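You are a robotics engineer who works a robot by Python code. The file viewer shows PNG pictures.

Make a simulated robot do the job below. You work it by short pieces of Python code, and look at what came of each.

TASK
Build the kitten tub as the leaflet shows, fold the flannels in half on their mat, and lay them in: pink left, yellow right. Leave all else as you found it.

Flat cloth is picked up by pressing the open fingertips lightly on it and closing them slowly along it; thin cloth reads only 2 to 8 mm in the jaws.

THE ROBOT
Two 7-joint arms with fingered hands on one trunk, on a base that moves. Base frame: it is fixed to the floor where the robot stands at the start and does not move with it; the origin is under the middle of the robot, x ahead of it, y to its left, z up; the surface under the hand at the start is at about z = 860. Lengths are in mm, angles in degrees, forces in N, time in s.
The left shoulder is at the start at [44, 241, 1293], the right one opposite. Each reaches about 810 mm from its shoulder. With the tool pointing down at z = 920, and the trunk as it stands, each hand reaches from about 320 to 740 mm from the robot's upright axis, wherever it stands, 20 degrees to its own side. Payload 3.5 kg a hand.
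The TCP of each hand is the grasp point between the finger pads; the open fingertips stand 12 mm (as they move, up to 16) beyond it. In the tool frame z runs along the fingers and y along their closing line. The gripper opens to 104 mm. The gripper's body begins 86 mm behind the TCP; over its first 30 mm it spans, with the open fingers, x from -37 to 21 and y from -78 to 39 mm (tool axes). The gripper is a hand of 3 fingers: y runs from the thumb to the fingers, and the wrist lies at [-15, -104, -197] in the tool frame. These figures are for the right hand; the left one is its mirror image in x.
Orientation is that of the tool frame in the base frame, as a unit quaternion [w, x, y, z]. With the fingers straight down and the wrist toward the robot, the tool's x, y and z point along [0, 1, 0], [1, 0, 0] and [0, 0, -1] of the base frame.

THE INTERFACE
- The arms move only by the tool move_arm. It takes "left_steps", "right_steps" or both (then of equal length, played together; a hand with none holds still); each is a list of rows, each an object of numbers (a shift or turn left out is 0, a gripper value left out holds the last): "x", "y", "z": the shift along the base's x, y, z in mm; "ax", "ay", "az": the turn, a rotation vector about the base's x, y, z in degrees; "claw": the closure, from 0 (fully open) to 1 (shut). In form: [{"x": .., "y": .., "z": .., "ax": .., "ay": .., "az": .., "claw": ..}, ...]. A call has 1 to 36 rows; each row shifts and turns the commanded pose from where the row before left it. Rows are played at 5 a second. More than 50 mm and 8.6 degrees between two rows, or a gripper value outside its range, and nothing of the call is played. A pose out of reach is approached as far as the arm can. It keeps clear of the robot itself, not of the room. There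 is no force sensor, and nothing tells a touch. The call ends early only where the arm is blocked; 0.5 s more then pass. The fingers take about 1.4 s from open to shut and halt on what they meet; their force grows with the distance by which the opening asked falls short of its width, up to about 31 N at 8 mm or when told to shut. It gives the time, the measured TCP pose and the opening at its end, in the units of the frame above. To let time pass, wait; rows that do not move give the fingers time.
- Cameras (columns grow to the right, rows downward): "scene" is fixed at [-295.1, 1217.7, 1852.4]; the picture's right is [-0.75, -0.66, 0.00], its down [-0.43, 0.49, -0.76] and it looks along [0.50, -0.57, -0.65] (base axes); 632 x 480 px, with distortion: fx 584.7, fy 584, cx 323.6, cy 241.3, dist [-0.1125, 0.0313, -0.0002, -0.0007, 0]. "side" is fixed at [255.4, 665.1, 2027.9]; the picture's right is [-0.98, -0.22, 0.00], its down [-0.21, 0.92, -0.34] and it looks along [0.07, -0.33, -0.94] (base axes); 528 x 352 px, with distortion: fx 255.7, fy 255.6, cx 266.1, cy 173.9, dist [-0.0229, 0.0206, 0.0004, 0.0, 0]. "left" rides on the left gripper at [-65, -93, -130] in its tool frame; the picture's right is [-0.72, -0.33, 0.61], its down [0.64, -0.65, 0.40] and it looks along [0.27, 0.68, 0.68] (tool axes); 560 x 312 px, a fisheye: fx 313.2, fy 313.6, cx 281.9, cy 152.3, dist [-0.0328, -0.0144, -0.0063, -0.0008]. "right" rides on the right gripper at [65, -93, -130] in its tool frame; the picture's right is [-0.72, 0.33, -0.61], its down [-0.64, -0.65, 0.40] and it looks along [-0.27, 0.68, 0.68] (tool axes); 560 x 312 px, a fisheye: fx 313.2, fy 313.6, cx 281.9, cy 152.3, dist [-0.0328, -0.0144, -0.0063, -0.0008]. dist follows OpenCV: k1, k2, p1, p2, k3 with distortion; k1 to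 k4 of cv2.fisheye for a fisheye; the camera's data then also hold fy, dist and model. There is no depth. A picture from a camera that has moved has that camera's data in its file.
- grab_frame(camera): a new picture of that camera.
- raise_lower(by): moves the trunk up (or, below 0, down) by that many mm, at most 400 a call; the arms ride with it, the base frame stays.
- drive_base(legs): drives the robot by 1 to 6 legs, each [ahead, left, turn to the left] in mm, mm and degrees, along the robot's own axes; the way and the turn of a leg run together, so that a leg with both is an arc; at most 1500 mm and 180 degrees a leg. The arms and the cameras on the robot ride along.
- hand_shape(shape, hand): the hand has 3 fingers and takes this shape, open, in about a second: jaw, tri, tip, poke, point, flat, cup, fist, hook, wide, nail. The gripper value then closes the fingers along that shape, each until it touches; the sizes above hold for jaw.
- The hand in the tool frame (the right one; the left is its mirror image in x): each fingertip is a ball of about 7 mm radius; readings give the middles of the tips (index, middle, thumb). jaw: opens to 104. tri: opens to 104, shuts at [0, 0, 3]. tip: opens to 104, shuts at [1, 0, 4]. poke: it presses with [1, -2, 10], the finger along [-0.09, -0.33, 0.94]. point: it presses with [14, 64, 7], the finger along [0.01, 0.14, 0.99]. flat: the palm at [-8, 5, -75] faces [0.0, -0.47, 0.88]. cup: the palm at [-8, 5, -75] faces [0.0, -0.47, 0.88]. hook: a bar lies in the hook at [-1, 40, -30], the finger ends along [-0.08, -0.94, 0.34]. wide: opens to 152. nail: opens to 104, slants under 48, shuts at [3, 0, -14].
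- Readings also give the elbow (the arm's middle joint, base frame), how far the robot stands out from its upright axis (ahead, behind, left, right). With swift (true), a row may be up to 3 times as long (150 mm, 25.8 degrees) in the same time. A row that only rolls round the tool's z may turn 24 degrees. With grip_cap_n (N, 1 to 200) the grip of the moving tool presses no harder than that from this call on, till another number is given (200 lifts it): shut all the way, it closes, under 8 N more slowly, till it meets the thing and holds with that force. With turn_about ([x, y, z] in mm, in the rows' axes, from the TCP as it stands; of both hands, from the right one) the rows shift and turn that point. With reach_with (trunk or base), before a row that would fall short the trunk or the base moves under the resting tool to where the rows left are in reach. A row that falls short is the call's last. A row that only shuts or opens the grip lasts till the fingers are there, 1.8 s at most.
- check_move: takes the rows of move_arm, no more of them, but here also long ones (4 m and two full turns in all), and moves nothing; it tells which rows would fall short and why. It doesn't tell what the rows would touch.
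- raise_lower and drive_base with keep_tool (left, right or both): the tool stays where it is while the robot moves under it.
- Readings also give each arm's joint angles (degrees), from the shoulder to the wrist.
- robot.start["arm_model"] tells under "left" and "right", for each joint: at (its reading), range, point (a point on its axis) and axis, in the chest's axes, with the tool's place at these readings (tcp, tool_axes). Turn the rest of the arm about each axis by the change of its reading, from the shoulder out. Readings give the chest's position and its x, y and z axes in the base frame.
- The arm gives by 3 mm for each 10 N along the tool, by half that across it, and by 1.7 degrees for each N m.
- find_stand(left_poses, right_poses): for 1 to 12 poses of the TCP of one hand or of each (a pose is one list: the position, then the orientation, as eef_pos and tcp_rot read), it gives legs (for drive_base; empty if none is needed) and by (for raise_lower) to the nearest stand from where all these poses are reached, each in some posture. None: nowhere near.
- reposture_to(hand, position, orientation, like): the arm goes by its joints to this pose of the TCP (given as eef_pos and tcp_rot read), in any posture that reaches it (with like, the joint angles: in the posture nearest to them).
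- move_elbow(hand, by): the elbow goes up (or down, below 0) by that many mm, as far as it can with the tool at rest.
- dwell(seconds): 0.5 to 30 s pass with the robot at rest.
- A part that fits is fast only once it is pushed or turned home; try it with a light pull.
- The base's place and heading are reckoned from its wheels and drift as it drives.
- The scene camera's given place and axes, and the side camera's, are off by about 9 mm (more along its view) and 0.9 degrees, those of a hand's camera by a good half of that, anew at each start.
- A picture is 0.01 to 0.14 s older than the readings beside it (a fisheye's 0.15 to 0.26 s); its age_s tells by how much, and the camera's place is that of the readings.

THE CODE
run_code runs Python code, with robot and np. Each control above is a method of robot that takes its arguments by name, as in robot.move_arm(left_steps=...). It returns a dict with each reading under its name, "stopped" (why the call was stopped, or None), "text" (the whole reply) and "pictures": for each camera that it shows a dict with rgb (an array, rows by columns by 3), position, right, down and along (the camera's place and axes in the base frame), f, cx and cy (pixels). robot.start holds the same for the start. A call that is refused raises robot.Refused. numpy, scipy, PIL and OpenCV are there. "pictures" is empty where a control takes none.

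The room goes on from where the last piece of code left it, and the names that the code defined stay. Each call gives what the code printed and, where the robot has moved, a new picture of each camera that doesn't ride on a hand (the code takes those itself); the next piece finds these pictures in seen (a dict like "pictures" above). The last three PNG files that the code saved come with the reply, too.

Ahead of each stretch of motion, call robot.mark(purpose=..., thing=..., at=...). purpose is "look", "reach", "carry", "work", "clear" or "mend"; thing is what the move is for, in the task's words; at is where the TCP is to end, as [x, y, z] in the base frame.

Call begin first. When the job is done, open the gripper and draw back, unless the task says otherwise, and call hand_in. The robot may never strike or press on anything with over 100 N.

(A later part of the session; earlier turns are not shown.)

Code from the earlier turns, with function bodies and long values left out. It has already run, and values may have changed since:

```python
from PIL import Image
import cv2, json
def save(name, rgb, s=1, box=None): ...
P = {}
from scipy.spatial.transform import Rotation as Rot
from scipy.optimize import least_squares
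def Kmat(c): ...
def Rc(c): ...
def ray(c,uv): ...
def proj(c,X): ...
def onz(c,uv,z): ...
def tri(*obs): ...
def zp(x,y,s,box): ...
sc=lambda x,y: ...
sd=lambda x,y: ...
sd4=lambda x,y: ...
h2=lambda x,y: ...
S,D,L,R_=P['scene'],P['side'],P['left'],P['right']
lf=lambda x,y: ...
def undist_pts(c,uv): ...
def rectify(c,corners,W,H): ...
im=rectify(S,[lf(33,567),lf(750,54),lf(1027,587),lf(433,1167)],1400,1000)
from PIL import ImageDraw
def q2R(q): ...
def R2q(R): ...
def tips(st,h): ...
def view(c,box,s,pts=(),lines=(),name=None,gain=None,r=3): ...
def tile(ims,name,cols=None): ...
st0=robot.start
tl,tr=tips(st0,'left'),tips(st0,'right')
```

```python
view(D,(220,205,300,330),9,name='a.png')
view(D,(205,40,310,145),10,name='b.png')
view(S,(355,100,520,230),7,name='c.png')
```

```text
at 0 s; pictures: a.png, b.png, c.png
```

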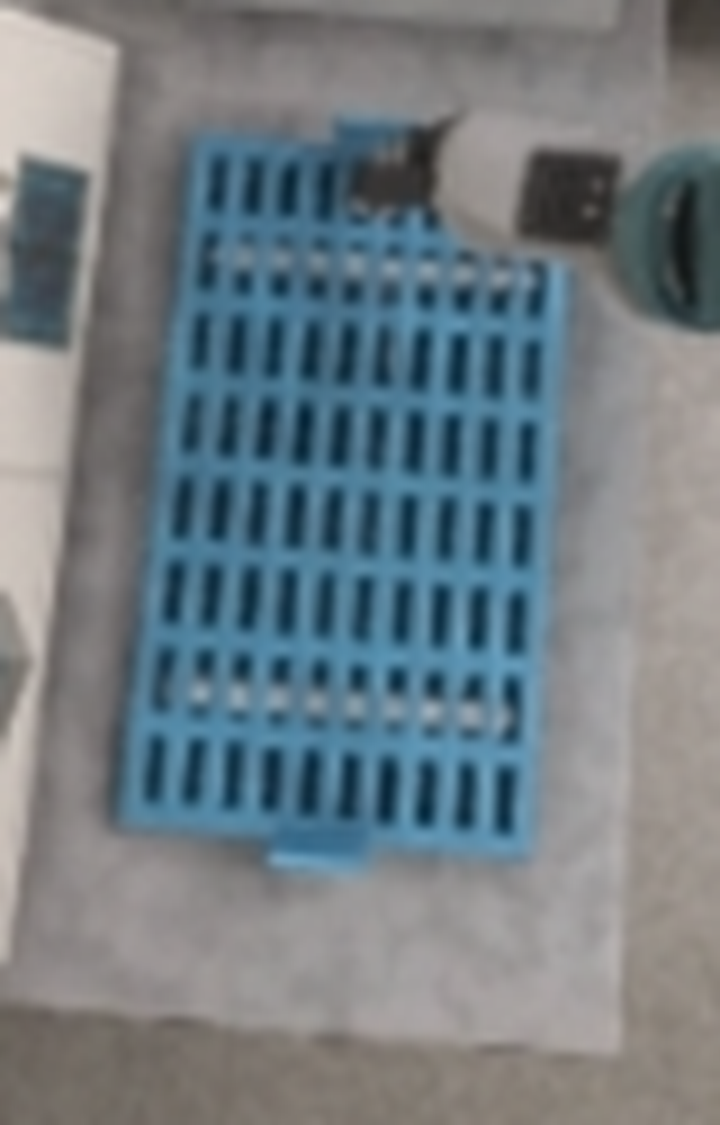

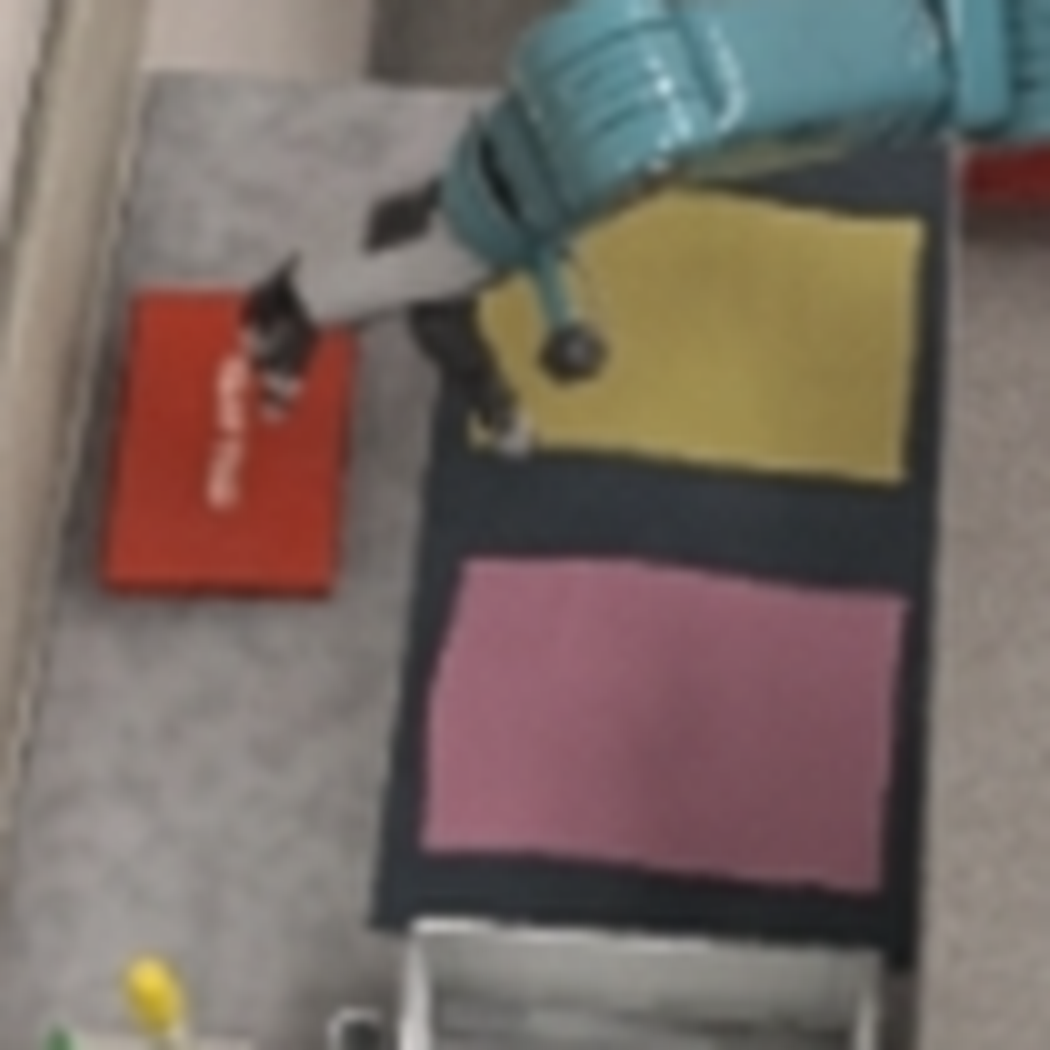

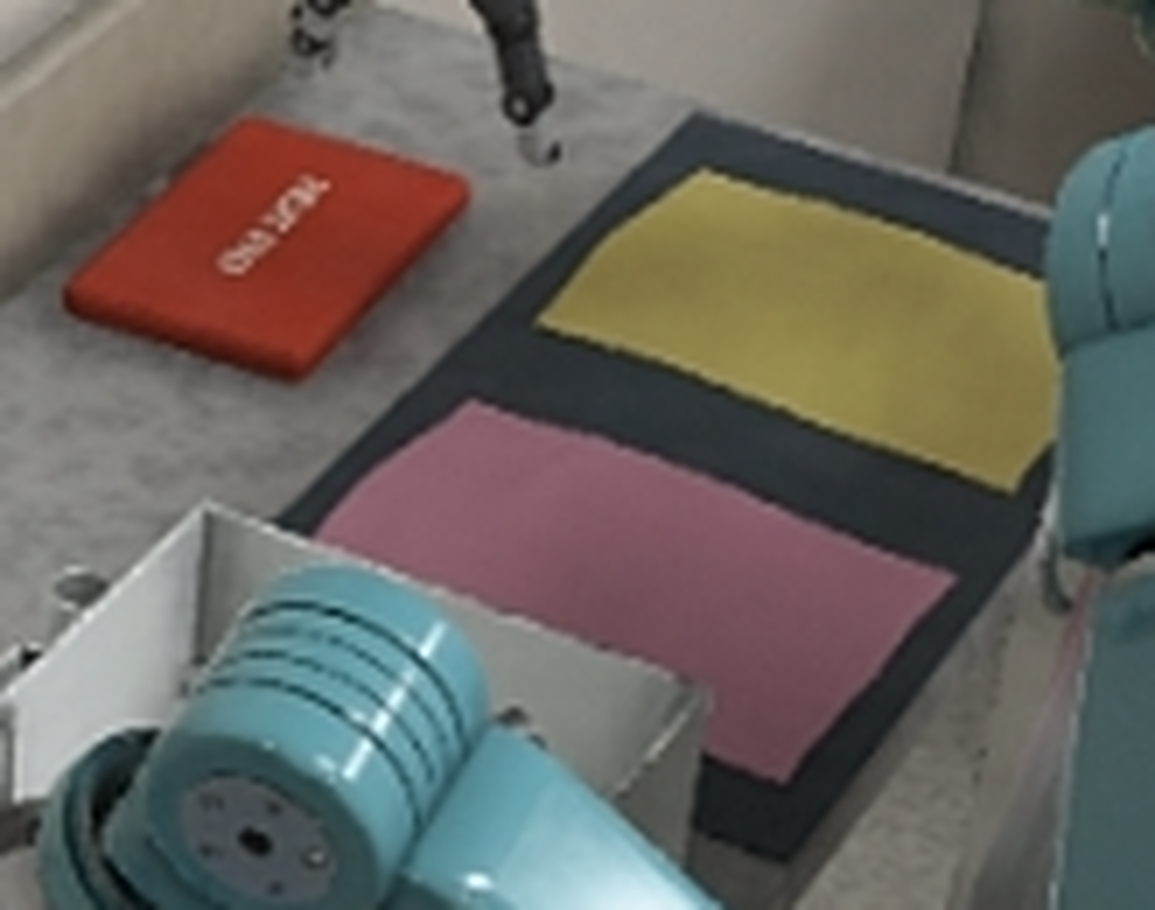

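```python
PICS={}; OBS=[]; PAR={}; MODEL={}; KNOWN={}; EXTRA=[]
def addpar(n,v,prior=None,sig=None):
    v=np.atleast_1d(np.array(v,float))
    PAR[n]=dict(v=v.copy(),p=(v.copy() if prior is None else np.atleast_1d(np.array(prior,float))),s=(None if sig is None else np.broadcast_to(np.array(sig,float),v.shape).copy()))
for cam,(a,t) in dict(scene=(0.7,8),side=(0.7,8),left=(0.45,4),right=(0.45,4)).items():
    addpar('cam_'+cam,np.zeros(6),sig=[a]*3+[t]*3)
addpar('z0',860,sig=2)
def addpic(name,c,cam,stn=0):
    c=dict(c); c['cam']=cam; c['stn']=stn; c['name']=name; PICS[name]=c
    if cam in('left','right'): addpar('n_'+name,np.zeros(6),sig=[0.08]*3+[0.4]*3)
    return c
def Rz(d): return Rot.from_euler('z',d,degrees=True).as_matrix()
def stnT(stn,V):
    if stn==0: return np.eye(3),np.zeros(3)
    p=V['stn%d'%stn]; c0=STN[stn]; R=Rz(p[2]); return R, c0-R@c0+np.array([p[0],p[1],0])
STN={}
def getV(): return {k:p['v'] for k,p in PAR.items()}
def corr(c,V=None):
    V=V or getV()
    if isinstance(c,str): c=PICS[c]
    p=V['cam_'+c['cam']].copy()
    if 'n_'+c.get('name','') in V: p=p+V['n_'+c['name']]
    R0=Rc(c); R=Rot.from_rotvec(np.radians(p[:3])).as_matrix()@R0; pos=np.array(c['position'])+p[3:]@R0
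    if c['cam'] in('left','right'):
        Rs,ts=stnT(c['stn'],V); R=R@Rs.T; pos=Rs@pos+ts
    o=dict(c); o.update(position=pos,right=R[0],down=R[1],along=R[2]); return o
def getpt(n,V=None):
    V=V or getV()
    if n in KNOWN:
        X,stn=KNOWN[n]; Rs,ts=stnT(stn,V); return Rs@X+ts
    if n in MODEL: return MODEL[n](V)
    return V['p_'+n]
def obs(pic,n,uv,s=0.7): OBS.append((pic,n,np.array(uv,float),s))
def initpts():
    for n in sorted({o[1] for o in OBS}):
        if n in KNOWN or n in MODEL or 'p_'+n in PAR: continue
        oo=[(corr(o[0]),o[2]) for o in OBS if o[1]==n]
        X=tri(*oo)[0] if len(oo)>1 else onz(oo[0][0],oo[0][1],880)
        addpar('p_'+n,X,sig=200)
def solve(show=True,thr=1.5):
    initpts(); names=list(PAR); idx=np.cumsum([0]+[len(PAR[n]['v']) for n in names])
    un=lambda x:{n:x[idx[i]:idx[i+1]] for i,n in enumerate(names)}
    bypic={}
    for o in OBS: bypic.setdefault(o[0],[]).append(o)
    def res(x):
        V=un(x); r=[]; cache={}
        for pic,oo in bypic.items():
            c=corr(pic,V)
            for o in oo:
                if o[1] not in cache: cache[o[1]]=getpt(o[1],V)
            X=np.array([cache[o[1]] for o in oo])
            r.append(((proj(c,X)-np.array([o[2] for o in oo]))/np.array([o[3] for o in oo])[:,None]).ravel())
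        for n in names:
            if PAR[n]['s'] is not None: r.append((V[n]-PAR[n]['p'])/PAR[n]['s'])
        for f in EXTRA: r.append(np.atleast_1d(f(V)))
        return np.concatenate(r)
    x0=np.concatenate([PAR[n]['v'] for n in names])
    sol=least_squares(res,x0,loss='soft_l1',f_scale=2.0,x_scale='jac',max_nfev=40)
    V=un(sol.x); C=np.linalg.pinv(sol.jac.T@sol.jac); sd_=un(np.sqrt(np.diag(C)))
    for n in names: PAR[n]['v']=V[n].copy(); PAR[n]['sd']=sd_[n]
    if show:
        print('cost',round(sol.cost,1),'nobs',len(OBS))
        for o in OBS:
            e=proj(corr(o[0]),getpt(o[1]))-o[2]
            if np.linalg.norm(e)/o[3]>thr*1.5: print('  res',o[0],o[1],e)
def show(*pre):
    for n,p in PAR.items():
        if any(n.startswith(q) for q in pre): print(n,np.array2string(p['v'],precision=2),'+-',np.array2string(p.get('sd',0*p['v']),precision=1))
def boxpt(par,sx,sy,zf,dx=0,dy=0):
    def f(V):
        p=V[par]; q=Rz(p[2])@np.array([sx*p[3]+dx,sy*p[4]+dy,0]); return np.array([p[0]+q[0],p[1]+q[1],zf(V)])
    return f
addpic('S0',S,'scene'); addpic('D0',D,'side'); addpic('L0',L,'left'); addpic('R0',R_,'right')
addpar('tub',[340,250,8,107,173,955],sig=50)
addpar('grid',[280,650,8,95,160,880],sig=50)
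for nm,sx,sy in [('FL',1,1),('FR',1,-1),('NL',-1,1),('NR',-1,-1)]:
    MODEL['tubT'+nm]=boxpt('tub',sx,sy,lambda V:V['tub'][5]); MODEL['tubB'+nm]=boxpt('tub',sx,sy,lambda V:V['z0'][0])
    MODEL['grid'+nm]=boxpt('grid',sx,sy,lambda V:V['grid'][5])
sg=lambda x,y: zp(x,y,5.5,(200,255)); dg=lambda x,y: zp(x,y,9,(220,205)); df=lambda x,y: zp(x,y,10,(205,40)); sf=lambda x,y: zp(x,y,7,(355,100))
l4=lambda x,y: zp(x,y,4,(300,0)); l5=lambda x,y: zp(x,y,5,(130,0))
obs('S0','tubTNL',sc(681,702)); obs('D0','tubTNL',sd(764,657)); obs('L0','tubTNL',l4(794,660),1)
obs('S0','tubTFL',sc(284,527)); obs('D0','tubTFL',sd(409,633)); obs('L0','tubTFL',l4(151,226),1)
obs('S0','tubTFR',sc(622,207)); obs('D0','tubTFR',sd(463,153))
obs('S0','tubTNR',sc(983,343),1); obs('D0','tubTNR',sd(793,176))
obs('S0','tubBNL',sc(670,856)); obs('D0','tubBNL',sd(759,689)); obs('L0','tubBNL',l4(795,806),1)
obs('S0','tubBFL',sc(285,683),1)
obs('S0','gridFR',sg(583,142)); obs('S0','gridNR',sg(951,318)); obs('S0','gridNL',sg(497,868)); obs('S0','gridFL',sg(94,628))
obs('D0','gridFR',dg(191,131)); obs('D0','gridFL',dg(117,825)); obs('D0','gridNL',dg(531,857))
obs('L0','gridNR',h2(883,484),1); obs('L0','gridFL',h2(398,573),1.5)
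obs('S0','tabR_F',sg(721,60)); obs('S0','tabR_N',sg(805,95)); obs('S0','tabL_F',sg(230,570)); obs('S0','tabL_N',sg(323,617))
obs('D0','tabL_F',dg(270,859)); obs('D0','tabL_N',dg(365,866)); obs('D0','tabR_F',dg(335,122)); obs('L0','tabR_F',l4(147,570),1.5)
obs('S0','tableNL',sg(468,1135)); obs('D0','tableNL',dg(620,1053))
obs('S0','pinkFR',sf(470,398)); obs('D0','pinkFR',df(466,560)); obs('R0','pinkFR',h2(405,572))
obs('S0','pinkNR',sf(958,577)); obs('D0','pinkNR',df(906,598))
obs('S0','pinkNL',sf(783,785)); obs('D0','pinkNL',df(877,891))
obs('D0','pinkFL',df(423,850)); obs('R0','pinkFL',h2(92,371))
obs('S0','yelFL',sf(533,323)); obs('D0','yelFL',df(470,443))
obs('S0','yelNL',sf(1012,493)); obs('D0','yelNL',df(902,484))
obs('S0','yelFR',sf(703,167)); obs('D0','yelNR',df(924,220))
obs('D0','matFL',df(370,926)); obs('R0','matFL',h2(51,278))
obs('S0','matNL',sf(785,862),1); obs('D0','matNL',df(912,970))
obs('S0','matFR',sf(697,110))
obs('S0','leafBR',lf(1027,587)); obs('D0','leafBR',dg(120,47)); obs('L0','leafBR',l5(1085,526))
obs('S0','leafBL',lf(433,1167)); obs('D0','leafBL',sd4(324,1128)); obs('L0','leafBL',h2(358,571),1.5)
obs('S0','leafTR',lf(750,54)); obs('D0','leafTR',sd(27,585))
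obs('S0','leafTL',lf(33,567)); obs('D0','leafTL',sd4(77,1171))
obs('S0','trayNR',sc(452,324),1); obs('D0','trayNR',sd(352,238)); obs('R0','trayNR',h2(28,133),1)
obs('R0','trayFR',h2(134,36))
obs('L0','trayFL',l4(62,187)); obs('D0','trayFL',sd(156,609))
obs('S0','trayNL',sc(168,588),1); obs('D0','trayNL',sd(301,617))
obs('S0','thTop',sc(392,152)); obs('D0','thTop',sd(280,196))
obs('S0','botTip',sc(191,353)); obs('D0','botTip',sd(242,503))
obs('S0','grnTL',sc(90,370)); obs('D0','grnTL',sd(168,522)); obs('L0','grnTL',l4(32,3),2)
obs('S0','grnTR',sc(315,189)); obs('D0','grnTR',sd(217,230))
obs('S0','crdTL',sc(237,330)); obs('D0','crdTL',sd(256,440))
obs('S0','crdTR',sc(329,256)); obs('D0','crdTR',sd(277,311))
# fingertips
for i in range(3): KNOWN['tl0_%d'%i]=(tl[i],0); KNOWN['tr0_%d'%i]=(tr[i],0)
obs('S0','tl0_1',zp(110,208,8,(315,225)),0.8); obs('S0','tl0_2',zp(503,400,8,(315,225)),0.8)
obs('S0','tr0_2',zp(1055-640,368,8,(380,75)),0.8); obs('S0','tr0_0',zp(785-640,272,8,(380,75)),1)
obs('D0','tr0_2',zp(1080-640,843-480,10.66,(215,50)),0.7); obs('D0','tr0_0',zp(825-640,808-480,10.66,(215,50)),0.7)
obs('L0','tl0_0',zp(183,148,3,(200,90)),2.5); obs('L0','tl0_1',zp(132,194,3,(200,90)),2.5)
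obs('R0','tr0_0',zp(963-600,137,3,(180,90)),2.5); obs('R0','tr0_1',zp(1015-600,186,3,(180,90)),2.5)
initpts()
addpar('zmat',863,sig=3); addpar('ztray',863,sig=3)
EXTRA.append(lambda V:(V['p_tableNL'][2]-V['z0'][0])/0.5)
EXTRA.append(lambda V:[(V['p_'+n][2]-V['zmat'][0])/1 for n in ['matFL','matNL','matFR']]+[(V['p_'+n][2]-V['zmat'][0]-3)/1.5 for n in ['pinkFR','pinkNR','pinkNL','pinkFL','yelFL','yelNL','yelFR','yelNR']])
EXTRA.append(lambda V:[(V['p_'+n][2]-V['ztray'][0])/0.5 for n in ['trayNR','trayFR','trayFL','trayNL']])
EXTRA.append(lambda V:[(V['p_'+n][2]-V['p_tabL_F'][2])/0.5 for n in ['tabL_N','tabR_F','tabR_N']]+[(V['p_grnTL'][2]-V['p_grnTR'][2])/1,(V['p_crdTL'][2]-V['p_crdTR'][2])/1,(V['p_leafBL'][2]-V['p_leafBR'][2])/.5,(V['p_leafTL'][2]-V['p_leafTR'][2])/.5])
solve(); show('cam','z','tub','grid','p_')
```

```text
cost 17.3 nobs 94
cam_scene [ 0.14  0.65  0.58 -4.23 -0.81 -6.25] +- [0.2 0.2 0.2 4.2 3.8 5.1]
cam_side [ 0.74  0.15 -0.14  2.8  -0.34 -0.59] +- [0.3 0.3 0.2 5.9 5.6 3.3]
cam_left [-0.1  -0.12 -0.3   2.67  1.55  1.91] +- [0.3 0.3 0.2 1.7 1.4 1.9]
cam_right [ 0.3  -0.07  0.3  -1.84  4.47  2.47] +- [0.4 0.4 0.3 1.9 1.9 2.8]
z0 [861.35] +- [1.7]
tub [345.39 267.13   8.27 108.35 163.62 962.55] +- [1.4 1.6 0.3 0.8 1.2 1.7]
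grid [290.05 655.01   8.03  93.42 157.31 878.3 ] +- [1.9 1.5 0.2 0.8 0.9 2.2]
p_botTip [543.32 390.87 979.69] +- [4.3 4.1 5.2]
p_crdTL [554.4  344.68 962.45] +- [3.5 3.6 4.1]
p_crdTR [565.34 260.24 962.32] +- [3.5 3.8 4.1]
p_grnTL [597.19 408.34 952.01] +- [3.3 2.6 3.3]
p_grnTR [624.16 206.73 951.98] +- [3.4 3.5 3.4]
p_leafBL [395.52 892.54 865.17] +- [2.8 2.4 2.6]
p_leafBR [455.29 477.03 865.16] +- [2.5 1.6 2.6]
p_leafTL [ 543.96  914.13 1123.68] +- [3.6 2.3 3.1]
p_leafTR [ 603.11  498.19 1123.68] +- [3.4 2.8 3.2]
p_matFL [518.33  80.72 862.77] +- [2.1 2.2 2.3]
p_matFR [ 594.13 -455.08  862.65] +- [4.4 6.4 2.3]
p_matNL [241.54  43.08 862.61] +- [2.7 3.6 2.3]
p_pinkFL [501.46  30.76 865.57] +- [2.  1.9 2.5]
p_pinkFR [ 522.16 -146.27  865.73] +- [2.  2.1 2.4]
p_pinkNL [266.56   4.32 865.47] +- [2.4 3.5 2.5]
p_pinkNR [ 286.37 -172.89  865.6 ] +- [2.6 4.1 2.5]
p_tabL_F [286.25 811.85 966.42] +- [2.4 2.1 2.2]
p_tabL_N [247.36 804.47 966.43] +- [2.3 2.1 2.3]
p_tabR_F [331.38 504.65 966.46] +- [2.  1.5 2.2]
p_tabR_N [292.66 496.85 966.42] +- [2.5 2.7 2.3]
p_tableNL [118.42 870.31 861.31] +- [2.4 2.4 1.8]
p_thTop [580.68 190.91 987.51] +- [4.3 5.  5.3]
p_trayFL [614.   448.31 865.32] +- [3.4 2.1 2.1]
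p_trayFR [655.73 175.14 865.31] +- [2.9 3.2 2.1]
p_trayNL [518.85 433.89 865.31] +- [3.  2.8 2.1]
p_trayNR [558.48 159.91 865.37] +- [2.3 2.5 2.1]
p_yelFL [ 537.65 -220.95  865.6 ] +- [3.1 4.2 2.5]
p_yelFR [ 557.85 -401.78  865.65] +- [4.3 6.4 2.6]
p_yelNL [ 301.04 -246.26  865.64] +- [2.7 4.4 2.5]
p_yelNR [ 322.3  -426.88  865.65] +- [4.6 6.5 2.6]
zmat [862.65] +- [2.1]
ztray [865.31] +- [2.]
at 0 s; pictures: none, as the robot has not moved
```

```python
def T2B(u,v,z=0):
    p=PAR['tub']['v']; q=Rz(p[2])@np.array([u,v,0.]); return np.array([p[0]+q[0],p[1]+q[1],z])
def B2T(X):
    p=PAR['tub']['v']; X=np.array(X,float); q=(X-np.array([p[0],p[1],0]))@Rz(p[2]); return q
cS,cD,cL,cR=[corr(n) for n in['S0','D0','L0','R0']]
for n in sorted(PAR):
    if n.startswith('p_'): print(n,B2T(PAR[n]['v']))
print('ridges')
for uv in [(517,347),(760,500),(533,236),(722,3),(877,437),(1028,145),(1016,70)]:
    print(uv,B2T(onz(cL,l4(*uv),870)))
for uv in [(552,298),(692,306),(524,590),(668,598),(510,340),(497,535),(712,355),(704,553)]:
    print('D',uv,B2T(onz(cD,sd(*uv),870)))
print('pad')
print(tri((cS,sf(298,362)),(cD,df(329,584)),(cR,h2(408,412))))
print(tri((cS,sf(68,291)),(cD,df(105,579)),(cR,h2(470,250))))
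print(tri((cS,sf(250,119)),(cD,df(135,292))))
print('wall rail', tri((cD,df(150,75)),(cS,sf(345,0))))
view(cR,(190,110,350,270),6,name='a.png')
view(cS,(358,110,430,162),14,name='b.png')
view(cD,(235,125,305,215),11,name='c.png',gain=(60,230))
```

```text
p_botTip [213.7  94.  979.7]
p_crdTL [218.   46.7 962.5]
p_crdTR [216.7 -38.5 962.3]
p_grnTL [269.5 103.5 952. ]
p_grnTR [267.2 -99.9 952. ]
p_leafBL [139.6 611.7 865.2]
p_leafBR [139.  191.9 865.2]
p_leafTL [ 289.6  611.7 1123.7]
p_leafTR [ 288.3  191.6 1123.7]
p_matFL [ 144.3 -209.3  862.8]
p_matFR [ 142.2 -750.5  862.6]
p_matNL [-135.  -206.8  862.6]
p_pinkFL [ 120.4 -256.4  865.6]
p_pinkFR [ 115.5 -434.5  865.7]
p_pinkNL [-115.8 -248.7  865.5]
p_pinkNR [-121.7 -427.   865.6]
p_tabL_F [ 19.8 547.6 966.4]
p_tabL_N [-19.7 545.8 966.4]
p_tabR_F [ 20.3 237.1 966.5]
p_tabR_N [-19.1 234.9 966.4]
p_tableNL [-137.8  629.6  861.3]
p_thTop [ 221.9 -109.3  987.5]
p_trayFL [291.9 140.6 865.3]
p_trayFR [ 293.9 -135.7  865.3]
p_trayNL [195.6 140.1 865.3]
p_trayNR [ 195.4 -136.8  865.4]
p_yelFL [ 120.  -510.7  865.6]
p_yelFR [ 114.  -692.5  865.7]
p_yelNL [-117.7 -501.7  865.6]
p_yelNR [-122.7 -683.5  865.6]
ridges
(517, 347) [ 49.5 106.9 870. ]
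(760, 500) [-47.7 104.8 870. ]
(533, 236) [ 72.8  68.2 870. ]
(722, 3) [ 71.  -67.1 870. ]
(877, 437) [-66.9  66.5 870. ]
(1028, 145) [-66.1 -70.4 870. ]
(1016, 70) [ -50.2 -104.3  870. ]
D (552, 298) [  46.8 -103.2  870. ]
D (692, 306) [ -52.1 -104.5  870. ]
D (524, 590) [ 46.9 109.9 870. ]
D (668, 598) [-49.2 108.  870. ]
D (510, 340) [ 73.3 -69.  870. ]
D (497, 535) [ 68.6  73.2 870. ]
D (712, 355) [-68.3 -68.4 870. ]
D (704, 553) [-71.3  75.2 870. ]
pad
(array([ 587.6, -104.3,  878.6]), [0.5, 0.4, 1.8])
(array([704.1, -83.7, 876. ]), [0.1, 0.3, 1.2])
(array([ 743.4, -274.5,  873.9]), [0.3, 0.2])
wall rail (array([ 784.5, -423.6,  870.9]), [1.0, 1.6])
at 0 s; pictures: a.png, b.png, c.png
```

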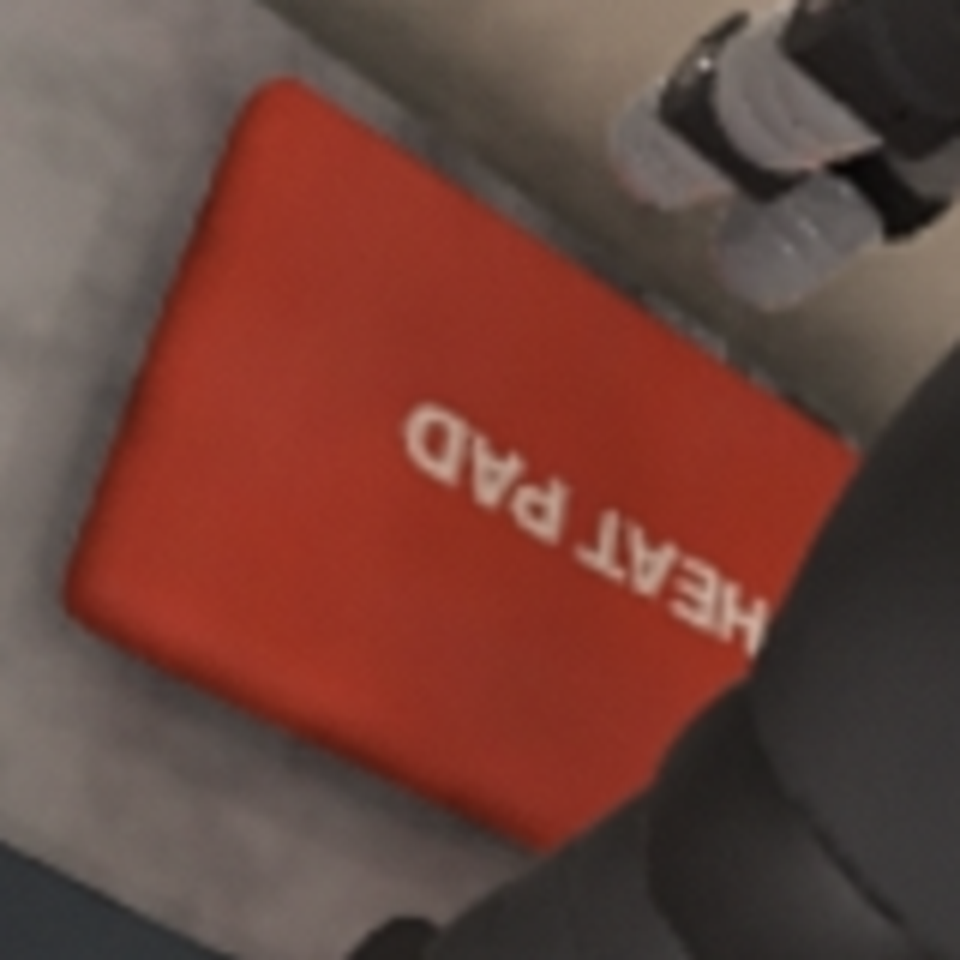

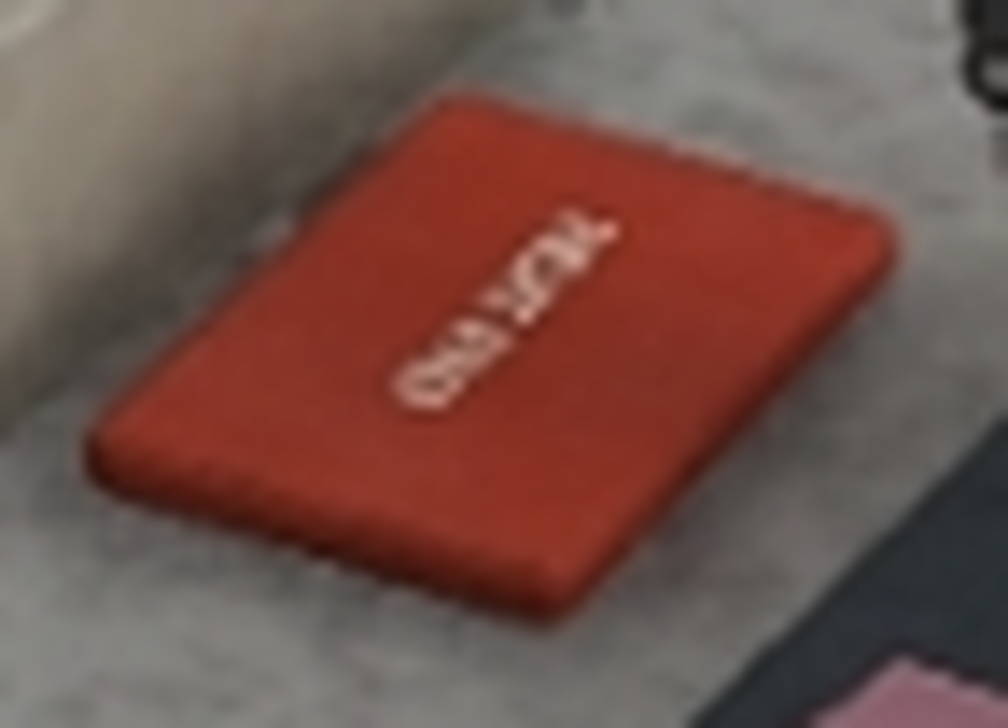

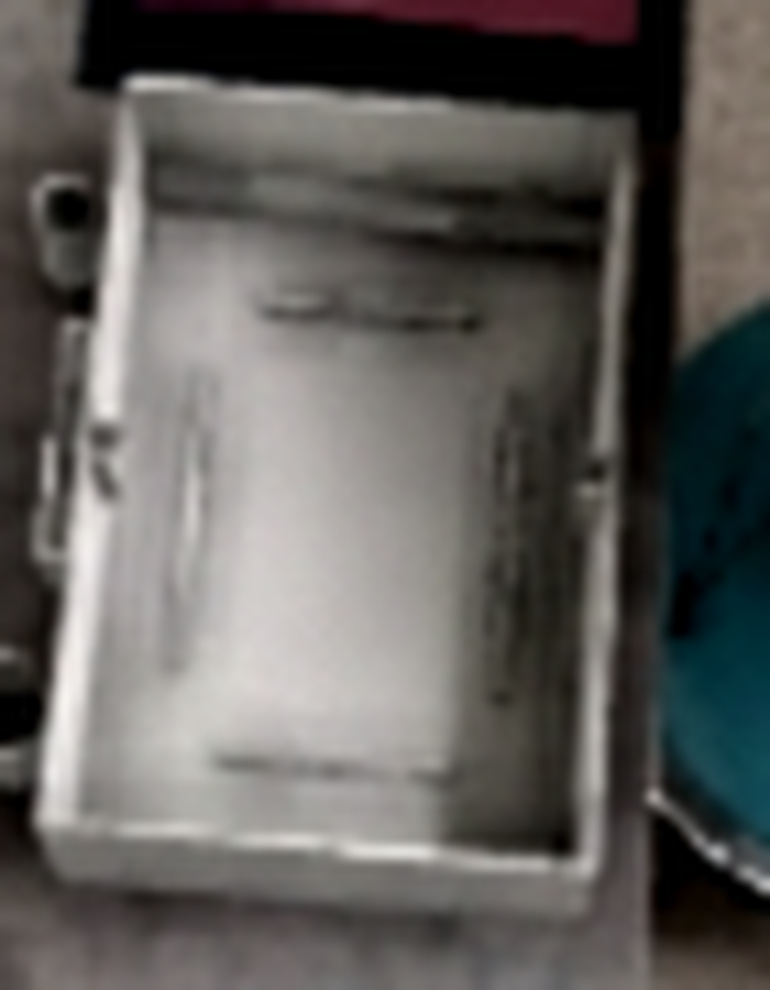

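```python
from scipy.spatial import ConvexHull
from scipy import ndimage as ndi
def contour_pts(score,box,thr,s=4):
    a=cv2.resize(score[box[1]:box[3],box[0]:box[2]].astype(np.float32),None,fx=s,fy=s,interpolation=cv2.INTER_CUBIC)
    m=(a>thr).astype(np.uint8); cs,_=cv2.findContours(m,cv2.RETR_EXTERNAL,cv2.CHAIN_APPROX_NONE)
    c=max(cs,key=cv2.contourArea)[:,0,:].astype(float)
    return (c+.5)/s-.5+np.array(box[:2])
def normxy(c,uv):
    d=ray(c,uv)@Rc(c).T; return d[:,:2]/d[:,2:]
def hulldist(c,X,n):
    q=(X-c['position'])@Rc(c).T; q=q[:,:2]/q[:,2:]
    h=ConvexHull(q).equations
    return (n@h[:,:2].T+h[:,2]).max(1)*c['f']
sph=np.array([[np.cos(a)*np.cos(b),np.sin(a)*np.cos(b),np.sin(b)] for a in np.linspace(0,2*np.pi,16,endpoint=False) for b in np.linspace(-np.pi/2,np.pi/2,9)])
def rbox(x,y,yaw,a,b,zb,h,r):
    C=np.array([[i*(a-r),j*(b-r),zb+r+k*(h-2*r)] for i in(-1,1) for j in(-1,1) for k in(0,1)])
    return (C[:,None]+r*sph[None]).reshape(-1,3)@Rz(yaw).T+[x,y,0]
def redsc(c):
    f=c['rgb'].astype(float); return (f[...,0]-f[...,1])/(f[...,0]+f[...,1]+10)
def redabs(c):
    f=c['rgb'].astype(float); return (f[...,0]-f[...,1])
data=[]
for c,box,bad in[(cS,(358,110,430,162),None),(cD,(210,62,246,106),lambda p:(p[:,1]<84)&(p[:,0]>227)),(cR,(190,110,350,270),lambda p:p[:,0]+p[:,1]*0.75>462)]:
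    p=contour_pts(redabs(c),box,42)
    if bad: p=p[~bad(p)]
    data.append((c,normxy(c,p[::3])))
def f(x): 
    X=rbox(*x[:5],861,x[5],x[6]); return np.concatenate([hulldist(c,X,n) for c,n in data]+[[(x[6]-6)/1]])
s=least_squares(f,[665,-180,11,60,97,18,6],loss='soft_l1',f_scale=0.5); pad=s.x; print('pad',pad,np.std(s.fun),B2T([pad[0],pad[1],0]))
def uzline(*oo):
    A=[];b=[]
    for c,uv in oo:
        o=B2T(c['position']); d=ray(c,uv)@Rz(PAR['tub']['v'][2]); n=np.array([-d[2],d[0]]); n/=np.linalg.norm(n); A.append(n); b.append(n@o[[0,2]])
    return np.linalg.lstsq(np.array(A),np.array(b),rcond=None)[0]
print('rail bottom edge',uzline((cR,h2(330,128)),(cS,sf(100,235)),(cD,df(60,560))))
print('rail top',uzline((cR,h2(560,120)),(cS,sf(60,70)),(cD,df(30,400))))
print('table far left corner',B2T(onz(cS,lf(85,990),861)), 'far right',B2T(onz(cD,df(150,75),861)))
print('robot',B2T([0,0,0]))
for uv in[(436,40),(462,180),(477,295)]: print('steel table',B2T(onz(cD,uv,860)))
for uv in[(385,240),(447,243),(437,150)]: print('plate',B2T(onz(cD,uv,10)))
ln=lambda u,z:[T2B(u,-700,z),T2B(u,700,z)]
view(cS,(0,0,632,480),2,name='a.png'); view(cD,(0,0,528,352),2.5,name='b.png')
```

```text
pad [ 666.2 -187.8   11.3   62.6   98.    21.1    9.2] 0.4112575916476005 [ 252.1 -496.4    0. ]
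rail bottom edge [338.3 852.8]
rail top [330.3 970.7]
table far left corner [334.7 629.2 861. ] far right [ 334.  -761.4  861. ]
robot [-380.2 -214.7    0. ]
steel table [-939.8 -911.6  860. ]
steel table [-942.1  -37.1  860. ]
steel table [-914.8  468.2  860. ]
plate [-927.   177.8   10. ]
plate [-1399.8   164.3    10. ]
plate [-1434.   -620.4    10. ]
at 0 s; pictures: a.png, b.png
```

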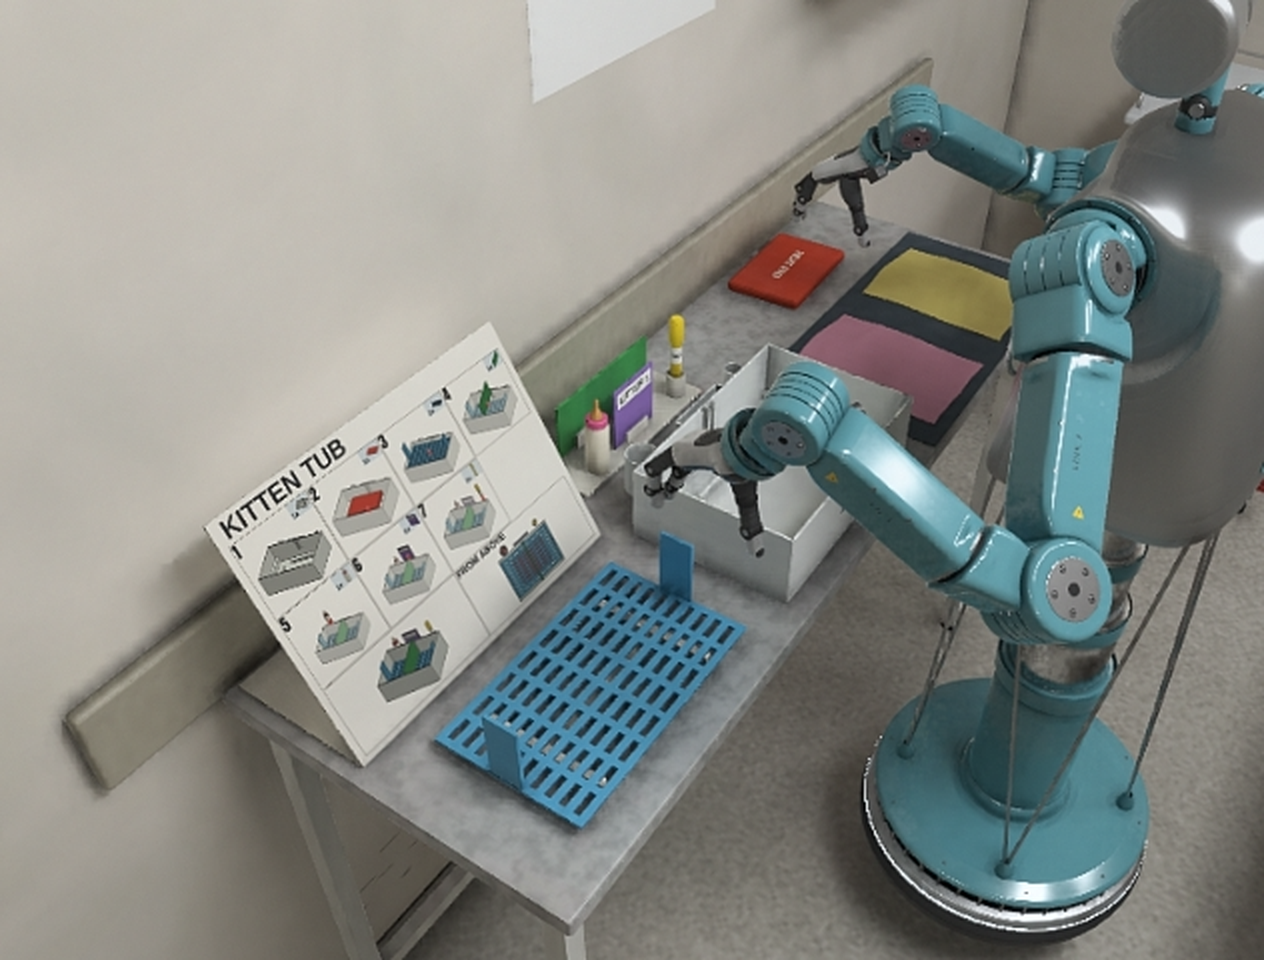

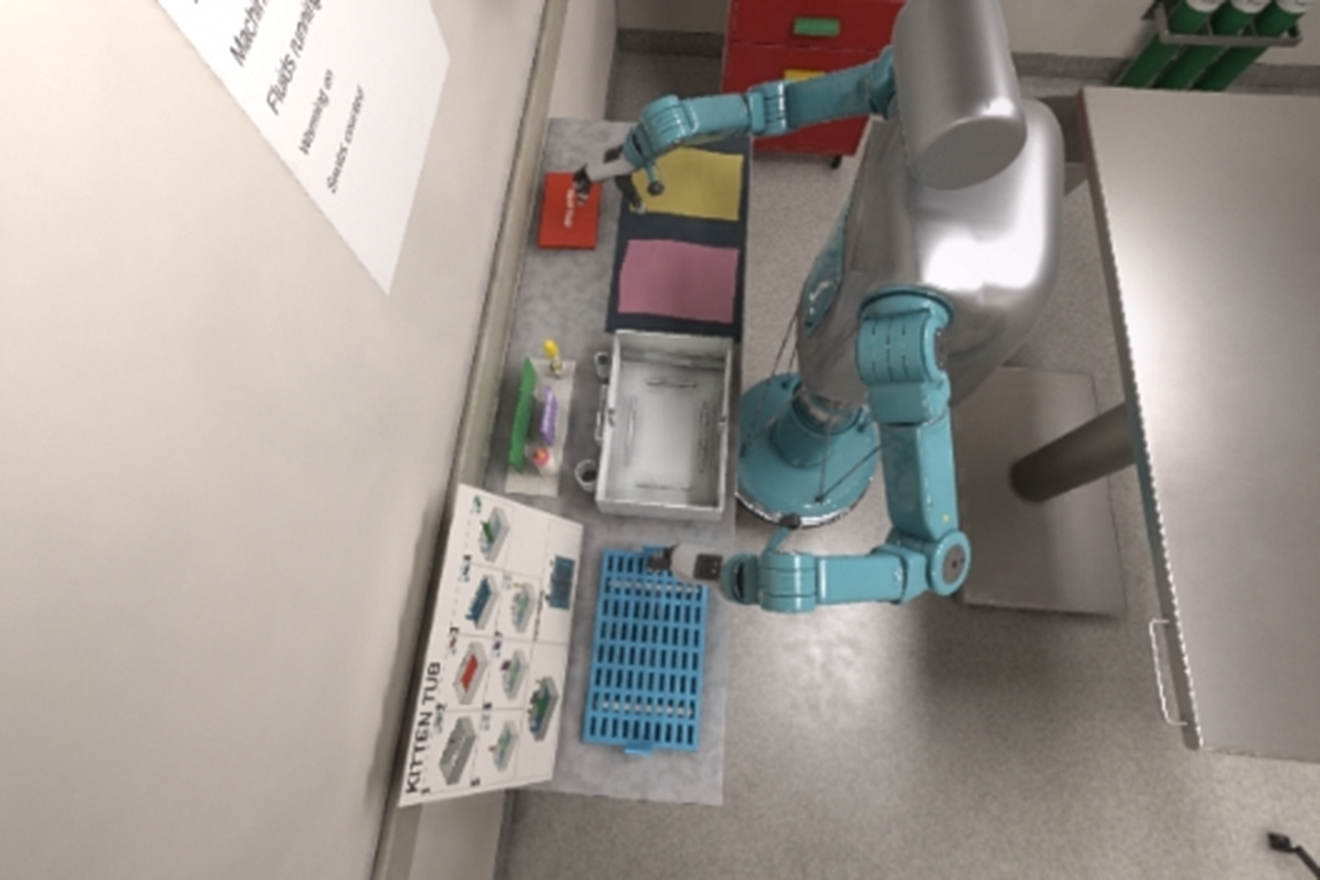

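```python
def sample(c,X):
    uv=proj(c,X.reshape(-1,3)); g=c['rgb'].astype(np.float32)
    return np.stack([ndi.map_coordinates(g[...,k],[uv[:,1],uv[:,0]],order=3,mode='constant') for k in range(3)],-1).reshape(X.shape[:-1]+(3,))
def TT(U,V,Z):
    p=PAR['tub']['v']; U,V,Z=np.broadcast_arrays(U,V,Z); return np.stack([U,V,Z],-1).astype(float)@Rz(p[2]).T+[p[0],p[1],0]
ims=[]
for c in (cS,cD,cR,cL):
    vv,zz=np.meshgrid(np.arange(300,-700,-1.0),np.arange(1060,800,-1.0))
    a=np.clip(sample(c,TT(340,vv,zz)),0,255).astype(np.uint8); im=Image.fromarray(a); d=ImageDraw.Draw(im)
    for z in range(800,1060,20): d.line([(0,1060-z),(12,1060-z)],fill='red'); d.text((14,1055-z),str(z),fill='red')
    ims.append(im)
tile(ims,'a.png',1)
for nm,c,vr in (('S',cS,(-330,-200)),('D',cD,(-330,-200)),('R',cR,(-400,-260))):
    vv,zz=np.meshgrid(np.arange(*vr,2.0),np.arange(1020,820,-4.0))
    print(nm,B2T(c['position']),[(int(z),int(g)) for z,g in zip(zz[:,0],sample(c,TT(340,vv,zz)).mean((1,2)))])
```

```text
S [-495.8 1038.7 1857.1] [(1020, 174), (1016, 173), (1012, 171), (1008, 166), (1004, 158), (1000, 150), (996, 142), (992, 135), (988, 128), (984, 107), (980, 112), (976, 120), (972, 135), (968, 145), (964, 144), (960, 131), (956, 129), (952, 130), (948, 130), (944, 130), (940, 130), (936, 130), (932, 130), (928, 130), (924, 130), (920, 131), (916, 131), (912, 131), (908, 131), (904, 130), (900, 129), (896, 127), (892, 125), (888, 123), (884, 118), (880, 112), (876, 106), (872, 100), (868, 94), (864, 90), (860, 92), (856, 103), (852, 117), (848, 122), (844, 123), (840, 124), (836, 125), (832, 127), (828, 127), (824, 127)]
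D [ -34.6  406.4 2028.6] [(1020, 105), (1016, 107), (1012, 112), (1008, 118), (1004, 125), (1000, 132), (996, 139), (992, 146), (988, 151), (984, 154), (980, 155), (976, 153), (972, 150), (968, 147), (964, 146), (960, 144), (956, 144), (952, 144), (948, 144), (944, 143), (940, 143), (936, 142), (932, 142), (928, 141), (924, 140), (920, 138), (916, 137), (912, 135), (908, 132), (904, 129), (900, 126), (896, 123), (892, 120), (888, 119), (884, 119), (880, 121), (876, 125), (872, 128), (868, 130), (864, 130), (860, 127), (856, 124), (852, 120), (848, 117), (844, 116), (840, 117), (836, 119), (832, 122), (828, 125), (824, 127)]
R [  53.6 -320.7 1153.1] [(1020, 76), (1016, 81), (1012, 86), (1008, 91), (1004, 95), (1000, 99), (996, 104), (992, 104), (988, 101), (984, 96), (980, 91), (976, 86), (972, 97), (968, 119), (964, 136), (960, 123), (956, 123), (952, 127), (948, 127), (944, 126), (940, 127), (936, 127), (932, 127), (928, 127), (924, 128), (920, 128), (916, 128), (912, 128), (908, 127), (904, 125), (900, 122), (896, 120), (892, 117), (888, 115), (884, 110), (880, 103), (876, 94), (872, 87), (868, 81), (864, 76), (860, 70), (856, 98), (852, 111), (848, 114), (844, 117), (840, 119), (836, 120), (832, 121), (828, 124), (824, 126)]
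at 0 s; pictures: a.png
```

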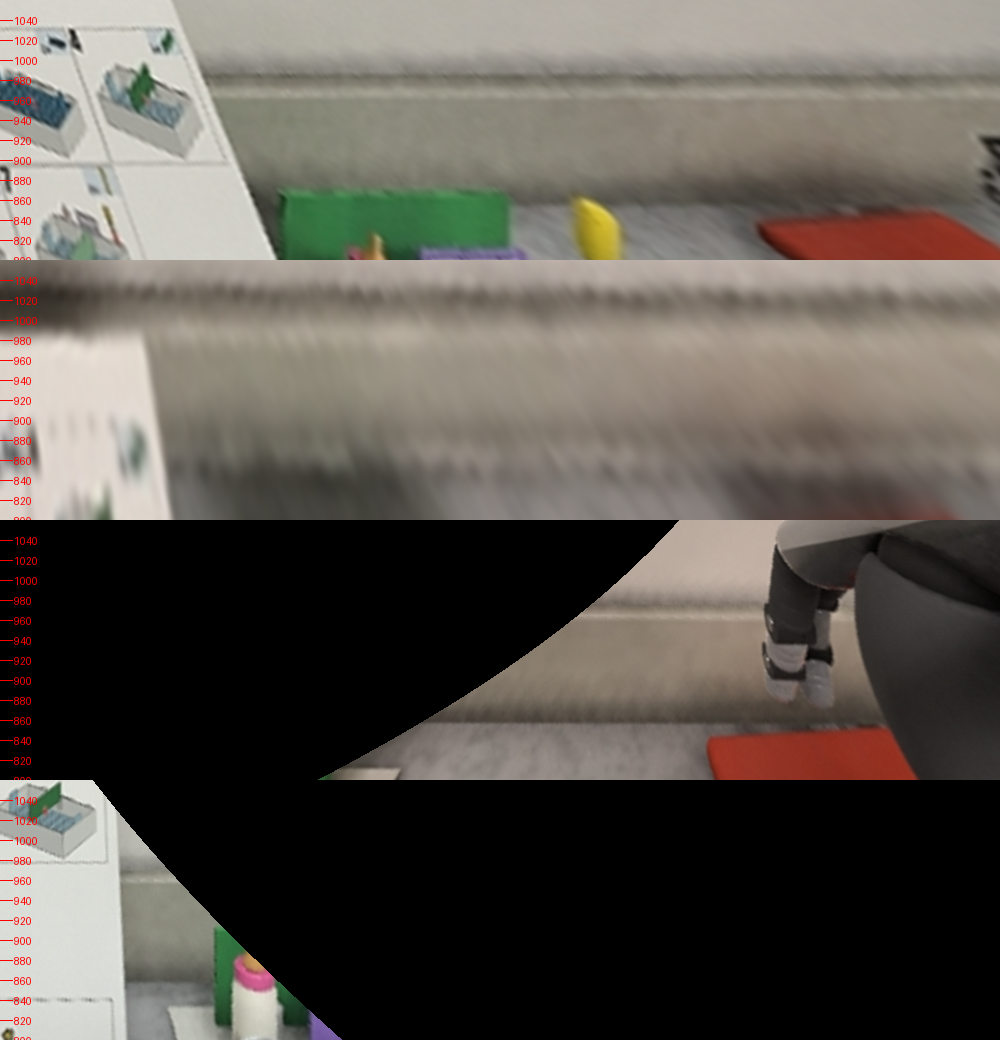

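```python
from scipy.spatial.transform import Slerp
ST=dict(robot.start)
R_DOWN=np.array([[0,1,0],[1,0,0],[0,0,-1.]]).T
def Rdown(yaw=0,tilt=0,roll=0):
    # yaw about base z; tilt>0 leans the finger axis toward tool +y; roll about the closing line
    return Rz(yaw)@R_DOWN@Rot.from_euler('x',-tilt,degrees=True).as_matrix()@Rot.from_euler('y',roll,degrees=True).as_matrix()
def pose(h): return np.array(ST[h+'_eef_pos'],float), q2R(ST[h+'_tcp_rot'])
CLAW={'left':0.0,'right':0.0}
def upd(r,quiet=False):
    global ST
    for k,v in r.items():
        if k not in('pictures',): ST[k]=v
    if r.get('stopped'): print('STOPPED:',r['stopped'])
    if not quiet:
        for h in('left','right'):
            p,R=pose(h); print(h,p,'yaw %.1f'%np.degrees(np.arctan2(R[1,1],R[0,1])),'z',np.round(R[:,2],3).tolist(),'w',ST[h+'_width'],'q',ST[h+'_joint angles'])
        print('t',ST['clock'],'base',ST['robot x, y, heading'],'chest',ST['chest position'])
    return r
def dense(h,wps,blend,N=60):
    p0,R0=pose(h); Pp=[p0];Rr=[R0];Cc=[CLAW[h]]
    for w in wps:
        Pp.append(Pp[-1] if w[0] is None else np.array(w[0],float)); Rr.append(Rr[-1] if len(w)<2 or w[1] is None else w[1]); Cc.append(Cc[-1] if len(w)<3 or w[2] is None else w[2])
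    Pp=np.array(Pp); n=len(Pp)-1; t=np.linspace(0,n,n*N+1)
    X=np.stack([np.interp(t,range(n+1),Pp[:,k]) for k in range(3)],1)
    bl=np.broadcast_to(blend,(max(n-1,1),))
    for i in range(1,n):
        l0=np.linalg.norm(Pp[i]-Pp[i-1]); l1=np.linalg.norm(Pp[i+1]-Pp[i])
        if min(l0,l1)<1e-6 or bl[i-1]<=0: continue
        a=min(0.5,bl[i-1]/l0); b=min(0.5,bl[i-1]/l1)
        A=Pp[i]+(Pp[i-1]-Pp[i])*a; B=Pp[i]+(Pp[i+1]-Pp[i])*b
        m=(t>=i-a)&(t<=i+b); s=np.where(t[m]<i,0.5*(t[m]-i+a)/a,0.5+0.5*(t[m]-i)/b)[:,None]
        X[m]=(1-s)**2*A+2*s*(1-s)*Pp[i]+s**2*B
    return t,X,Slerp(range(n+1),Rot.from_matrix(np.array(Rr)))(t),np.interp(t,range(n+1),Cc)
def plan(left=None,right=None,v=40,v0=10,v1=6,acc=9,blend=40,vrot=7.5):
    H={h:dense(h,w,blend) for h,w in(('left',left),('right',right)) if w}
    ds=0
    for h,(t,X,Rr,C) in H.items():
        d=np.maximum(np.linalg.norm(np.diff(X,axis=0),axis=1),np.degrees((Rr[1:]*Rr[:-1].inv()).magnitude())*v/vrot)
        ds=np.maximum(ds,np.maximum(d,np.abs(np.diff(C))*v/0.15))
    s=np.r_[0,np.cumsum(ds+1e-9)]; Lg=s[-1]
    sp=np.minimum(v,np.minimum(np.sqrt(min(v0,v)**2+2*acc*s),np.sqrt(min(v1,v)**2+2*acc*(Lg-s))))
    T=np.r_[0,np.cumsum(np.diff(s)/((sp[1:]+sp[:-1])/2))]; n=max(1,int(np.ceil(T[-1])))
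    tt=np.interp(np.linspace(0,T[-1],n+1),T,t); out={}
    for h,(t,X,Rr,C) in H.items():
        Xk=np.stack([np.interp(tt,t,X[:,k]) for k in range(3)],1); Rk=Slerp(t,Rr)(np.clip(tt,t[0],t[-1])); Ck=np.interp(tt,t,C)
        dX=np.diff(Xk,axis=0); dR=np.degrees((Rk[1:]*Rk[:-1].inv()).as_rotvec())
        out[h+'_steps']=[dict(x=round(float(a[0]),2),y=round(float(a[1]),2),z=round(float(a[2]),2),ax=round(float(b[0]),3),ay=round(float(b[1]),3),az=round(float(b[2]),3),claw=round(float(np.clip(c,0,1)),4)) for a,b,c in zip(dX,dR,Ck[1:])]
    return out
def chk(**k):
    pl=plan(**k); print('rows',[len(v) for v in pl.values()]); r=robot.check_move(**{a:b[:36] for a,b in pl.items()}); print(r['text']); return r
def play(pl,quiet=False,**kw):
    n=len(next(iter(pl.values())))
    for i in range(0,n,36):
        r=robot.move_arm(**{a:b[i:i+36] for a,b in pl.items()},**kw)
        for a,b in pl.items(): CLAW[a[:-6]]=b[min(n,i+36)-1].get('claw',CLAW[a[:-6]])
        upd(r,quiet or i+36<n)
        if r.get('stopped'): break
    return r
def go(kw={},quiet=False,**k): return play(plan(**k),quiet,**kw)
def grip(left=None,right=None,n=1,**kw):
    return play({h+'_steps':[dict(claw=float(CLAW[h]+(c-CLAW[h])*(i+1)/n)) for i in range(n)] for h,c in(('left',left),('right',right)) if c is not None},**kw)
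CUR=[0]
def snap(cam,name):
    r=robot.grab_frame(camera=cam); c=addpic(name,r['pictures'][cam],cam,CUR[0]); c['st']={k:v for k,v in ST.items() if k not in('pictures','arm_model')}; return corr(c)
pc=np.array([pad[0],pad[1],0])-2*np.array([np.cos(np.radians(11.3)),np.sin(np.radians(11.3)),0])
Rp=Rdown(11.3)
chk(right=[(pc+[-15,0,960],Rp),(pc+[0,0,910],Rp),(pc+[0,0,868],Rp)])
print(robot.check_move(right_steps=[dict(x=345-538,y=267+106,z=-50,az=8.3),dict(z=-100)])['text'])
```

```text
rows [9]
every row is in reach
right fingertips at the last pose, as now bent (base frame): [[720.0, -170.0, 865.0], [724.0, -186.0, 864.0], [607.0, -199.0, 866.0]]
right hand would fall short: row 1, 2 (row 1: joint 2 at its end (1 is at the shoulder); short by 62.0 mm and 1.0 degrees; no clear posture reaches the last pose from here; it does with the base 0.0 mm ahead and 100.0 to the left; it does with the tool turned by [30.0, 4.0, 0.0] degrees about the base axes; with reach_with the robot looks for a place from which the rows are in reach)
right fingertips at the last pose, as now bent (base frame): [[402.0, 282.0, 875.0], [405.0, 265.0, 874.0], [287.0, 259.0, 876.0]]
at 0 s; pictures: scene, side
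```

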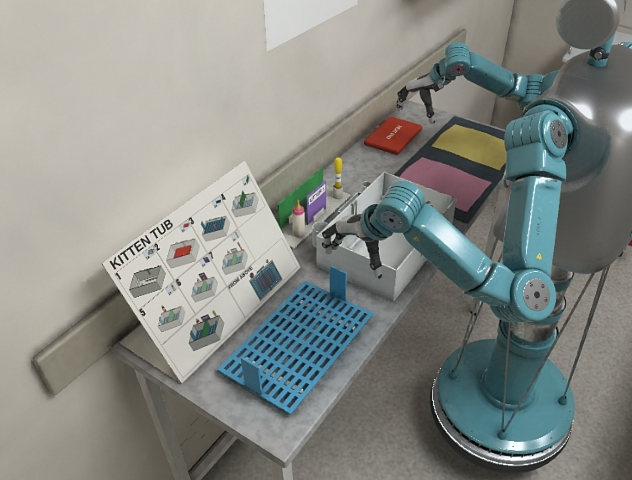

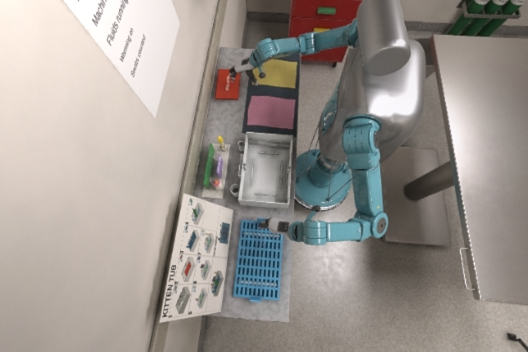

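```python
robot.mark(purpose='reach',thing='heat pad',at=[float(pc[0]),float(pc[1]),868])
upd(robot.hand_shape(shape='wide',hand='right'),True); print(ST['right_width'],ST['right_fingertips'])
go(right=[(pc+[-25,0,975],Rp,0.08),(pc+[-8,-1.5,915],Rp,0.11)])
print(ST['right_fingertips'])
c=snap('right','R1'); view(c,(0,0,560,312),2,tips(ST,'right'),[[T2B(341,v,z) for v,z in[(-300,861),(-700,861),(-700,961),(-300,961)]]],name='a.png')
c=snap('scene','S1'); view(c,(350,70,470,170),9,tips(ST,'right'),name='b.png')
c=snap('side','D1'); view(c,(200,50,280,120),12,tips(ST,'right'),name='c.png')
```

```text
150.6 [[6.6, 81.8, -14.6], [-11.0, 81.7, -12.1], [2.2, -82.7, -13.7]]
left [ 240.1  537.  1062.4] yaw 0.0 z [0.0, 0.0, -1.0] w 103.6 q [-32.4, 38.4, 70.7, 123.5, 74.3, -90.1, -15.9]
right [ 656.4 -190.2  915.7] yaw 11.2 z [-0.001, -0.004, -1.0] w 134.0 q [55.7, 16.4, -42.7, 54.3, 33.7, -55.3, 12.3]
t 3.0 base [-0.2, -0.8, -0.1] chest [23.4, -0.3, 1293.1]
[[5.7, 70.8, -6.0], [-11.0, 73.6, -4.8], [-0.1, -69.5, -4.9]]
at 3 s; pictures: scene, side, a.png, b.png, c.png
```

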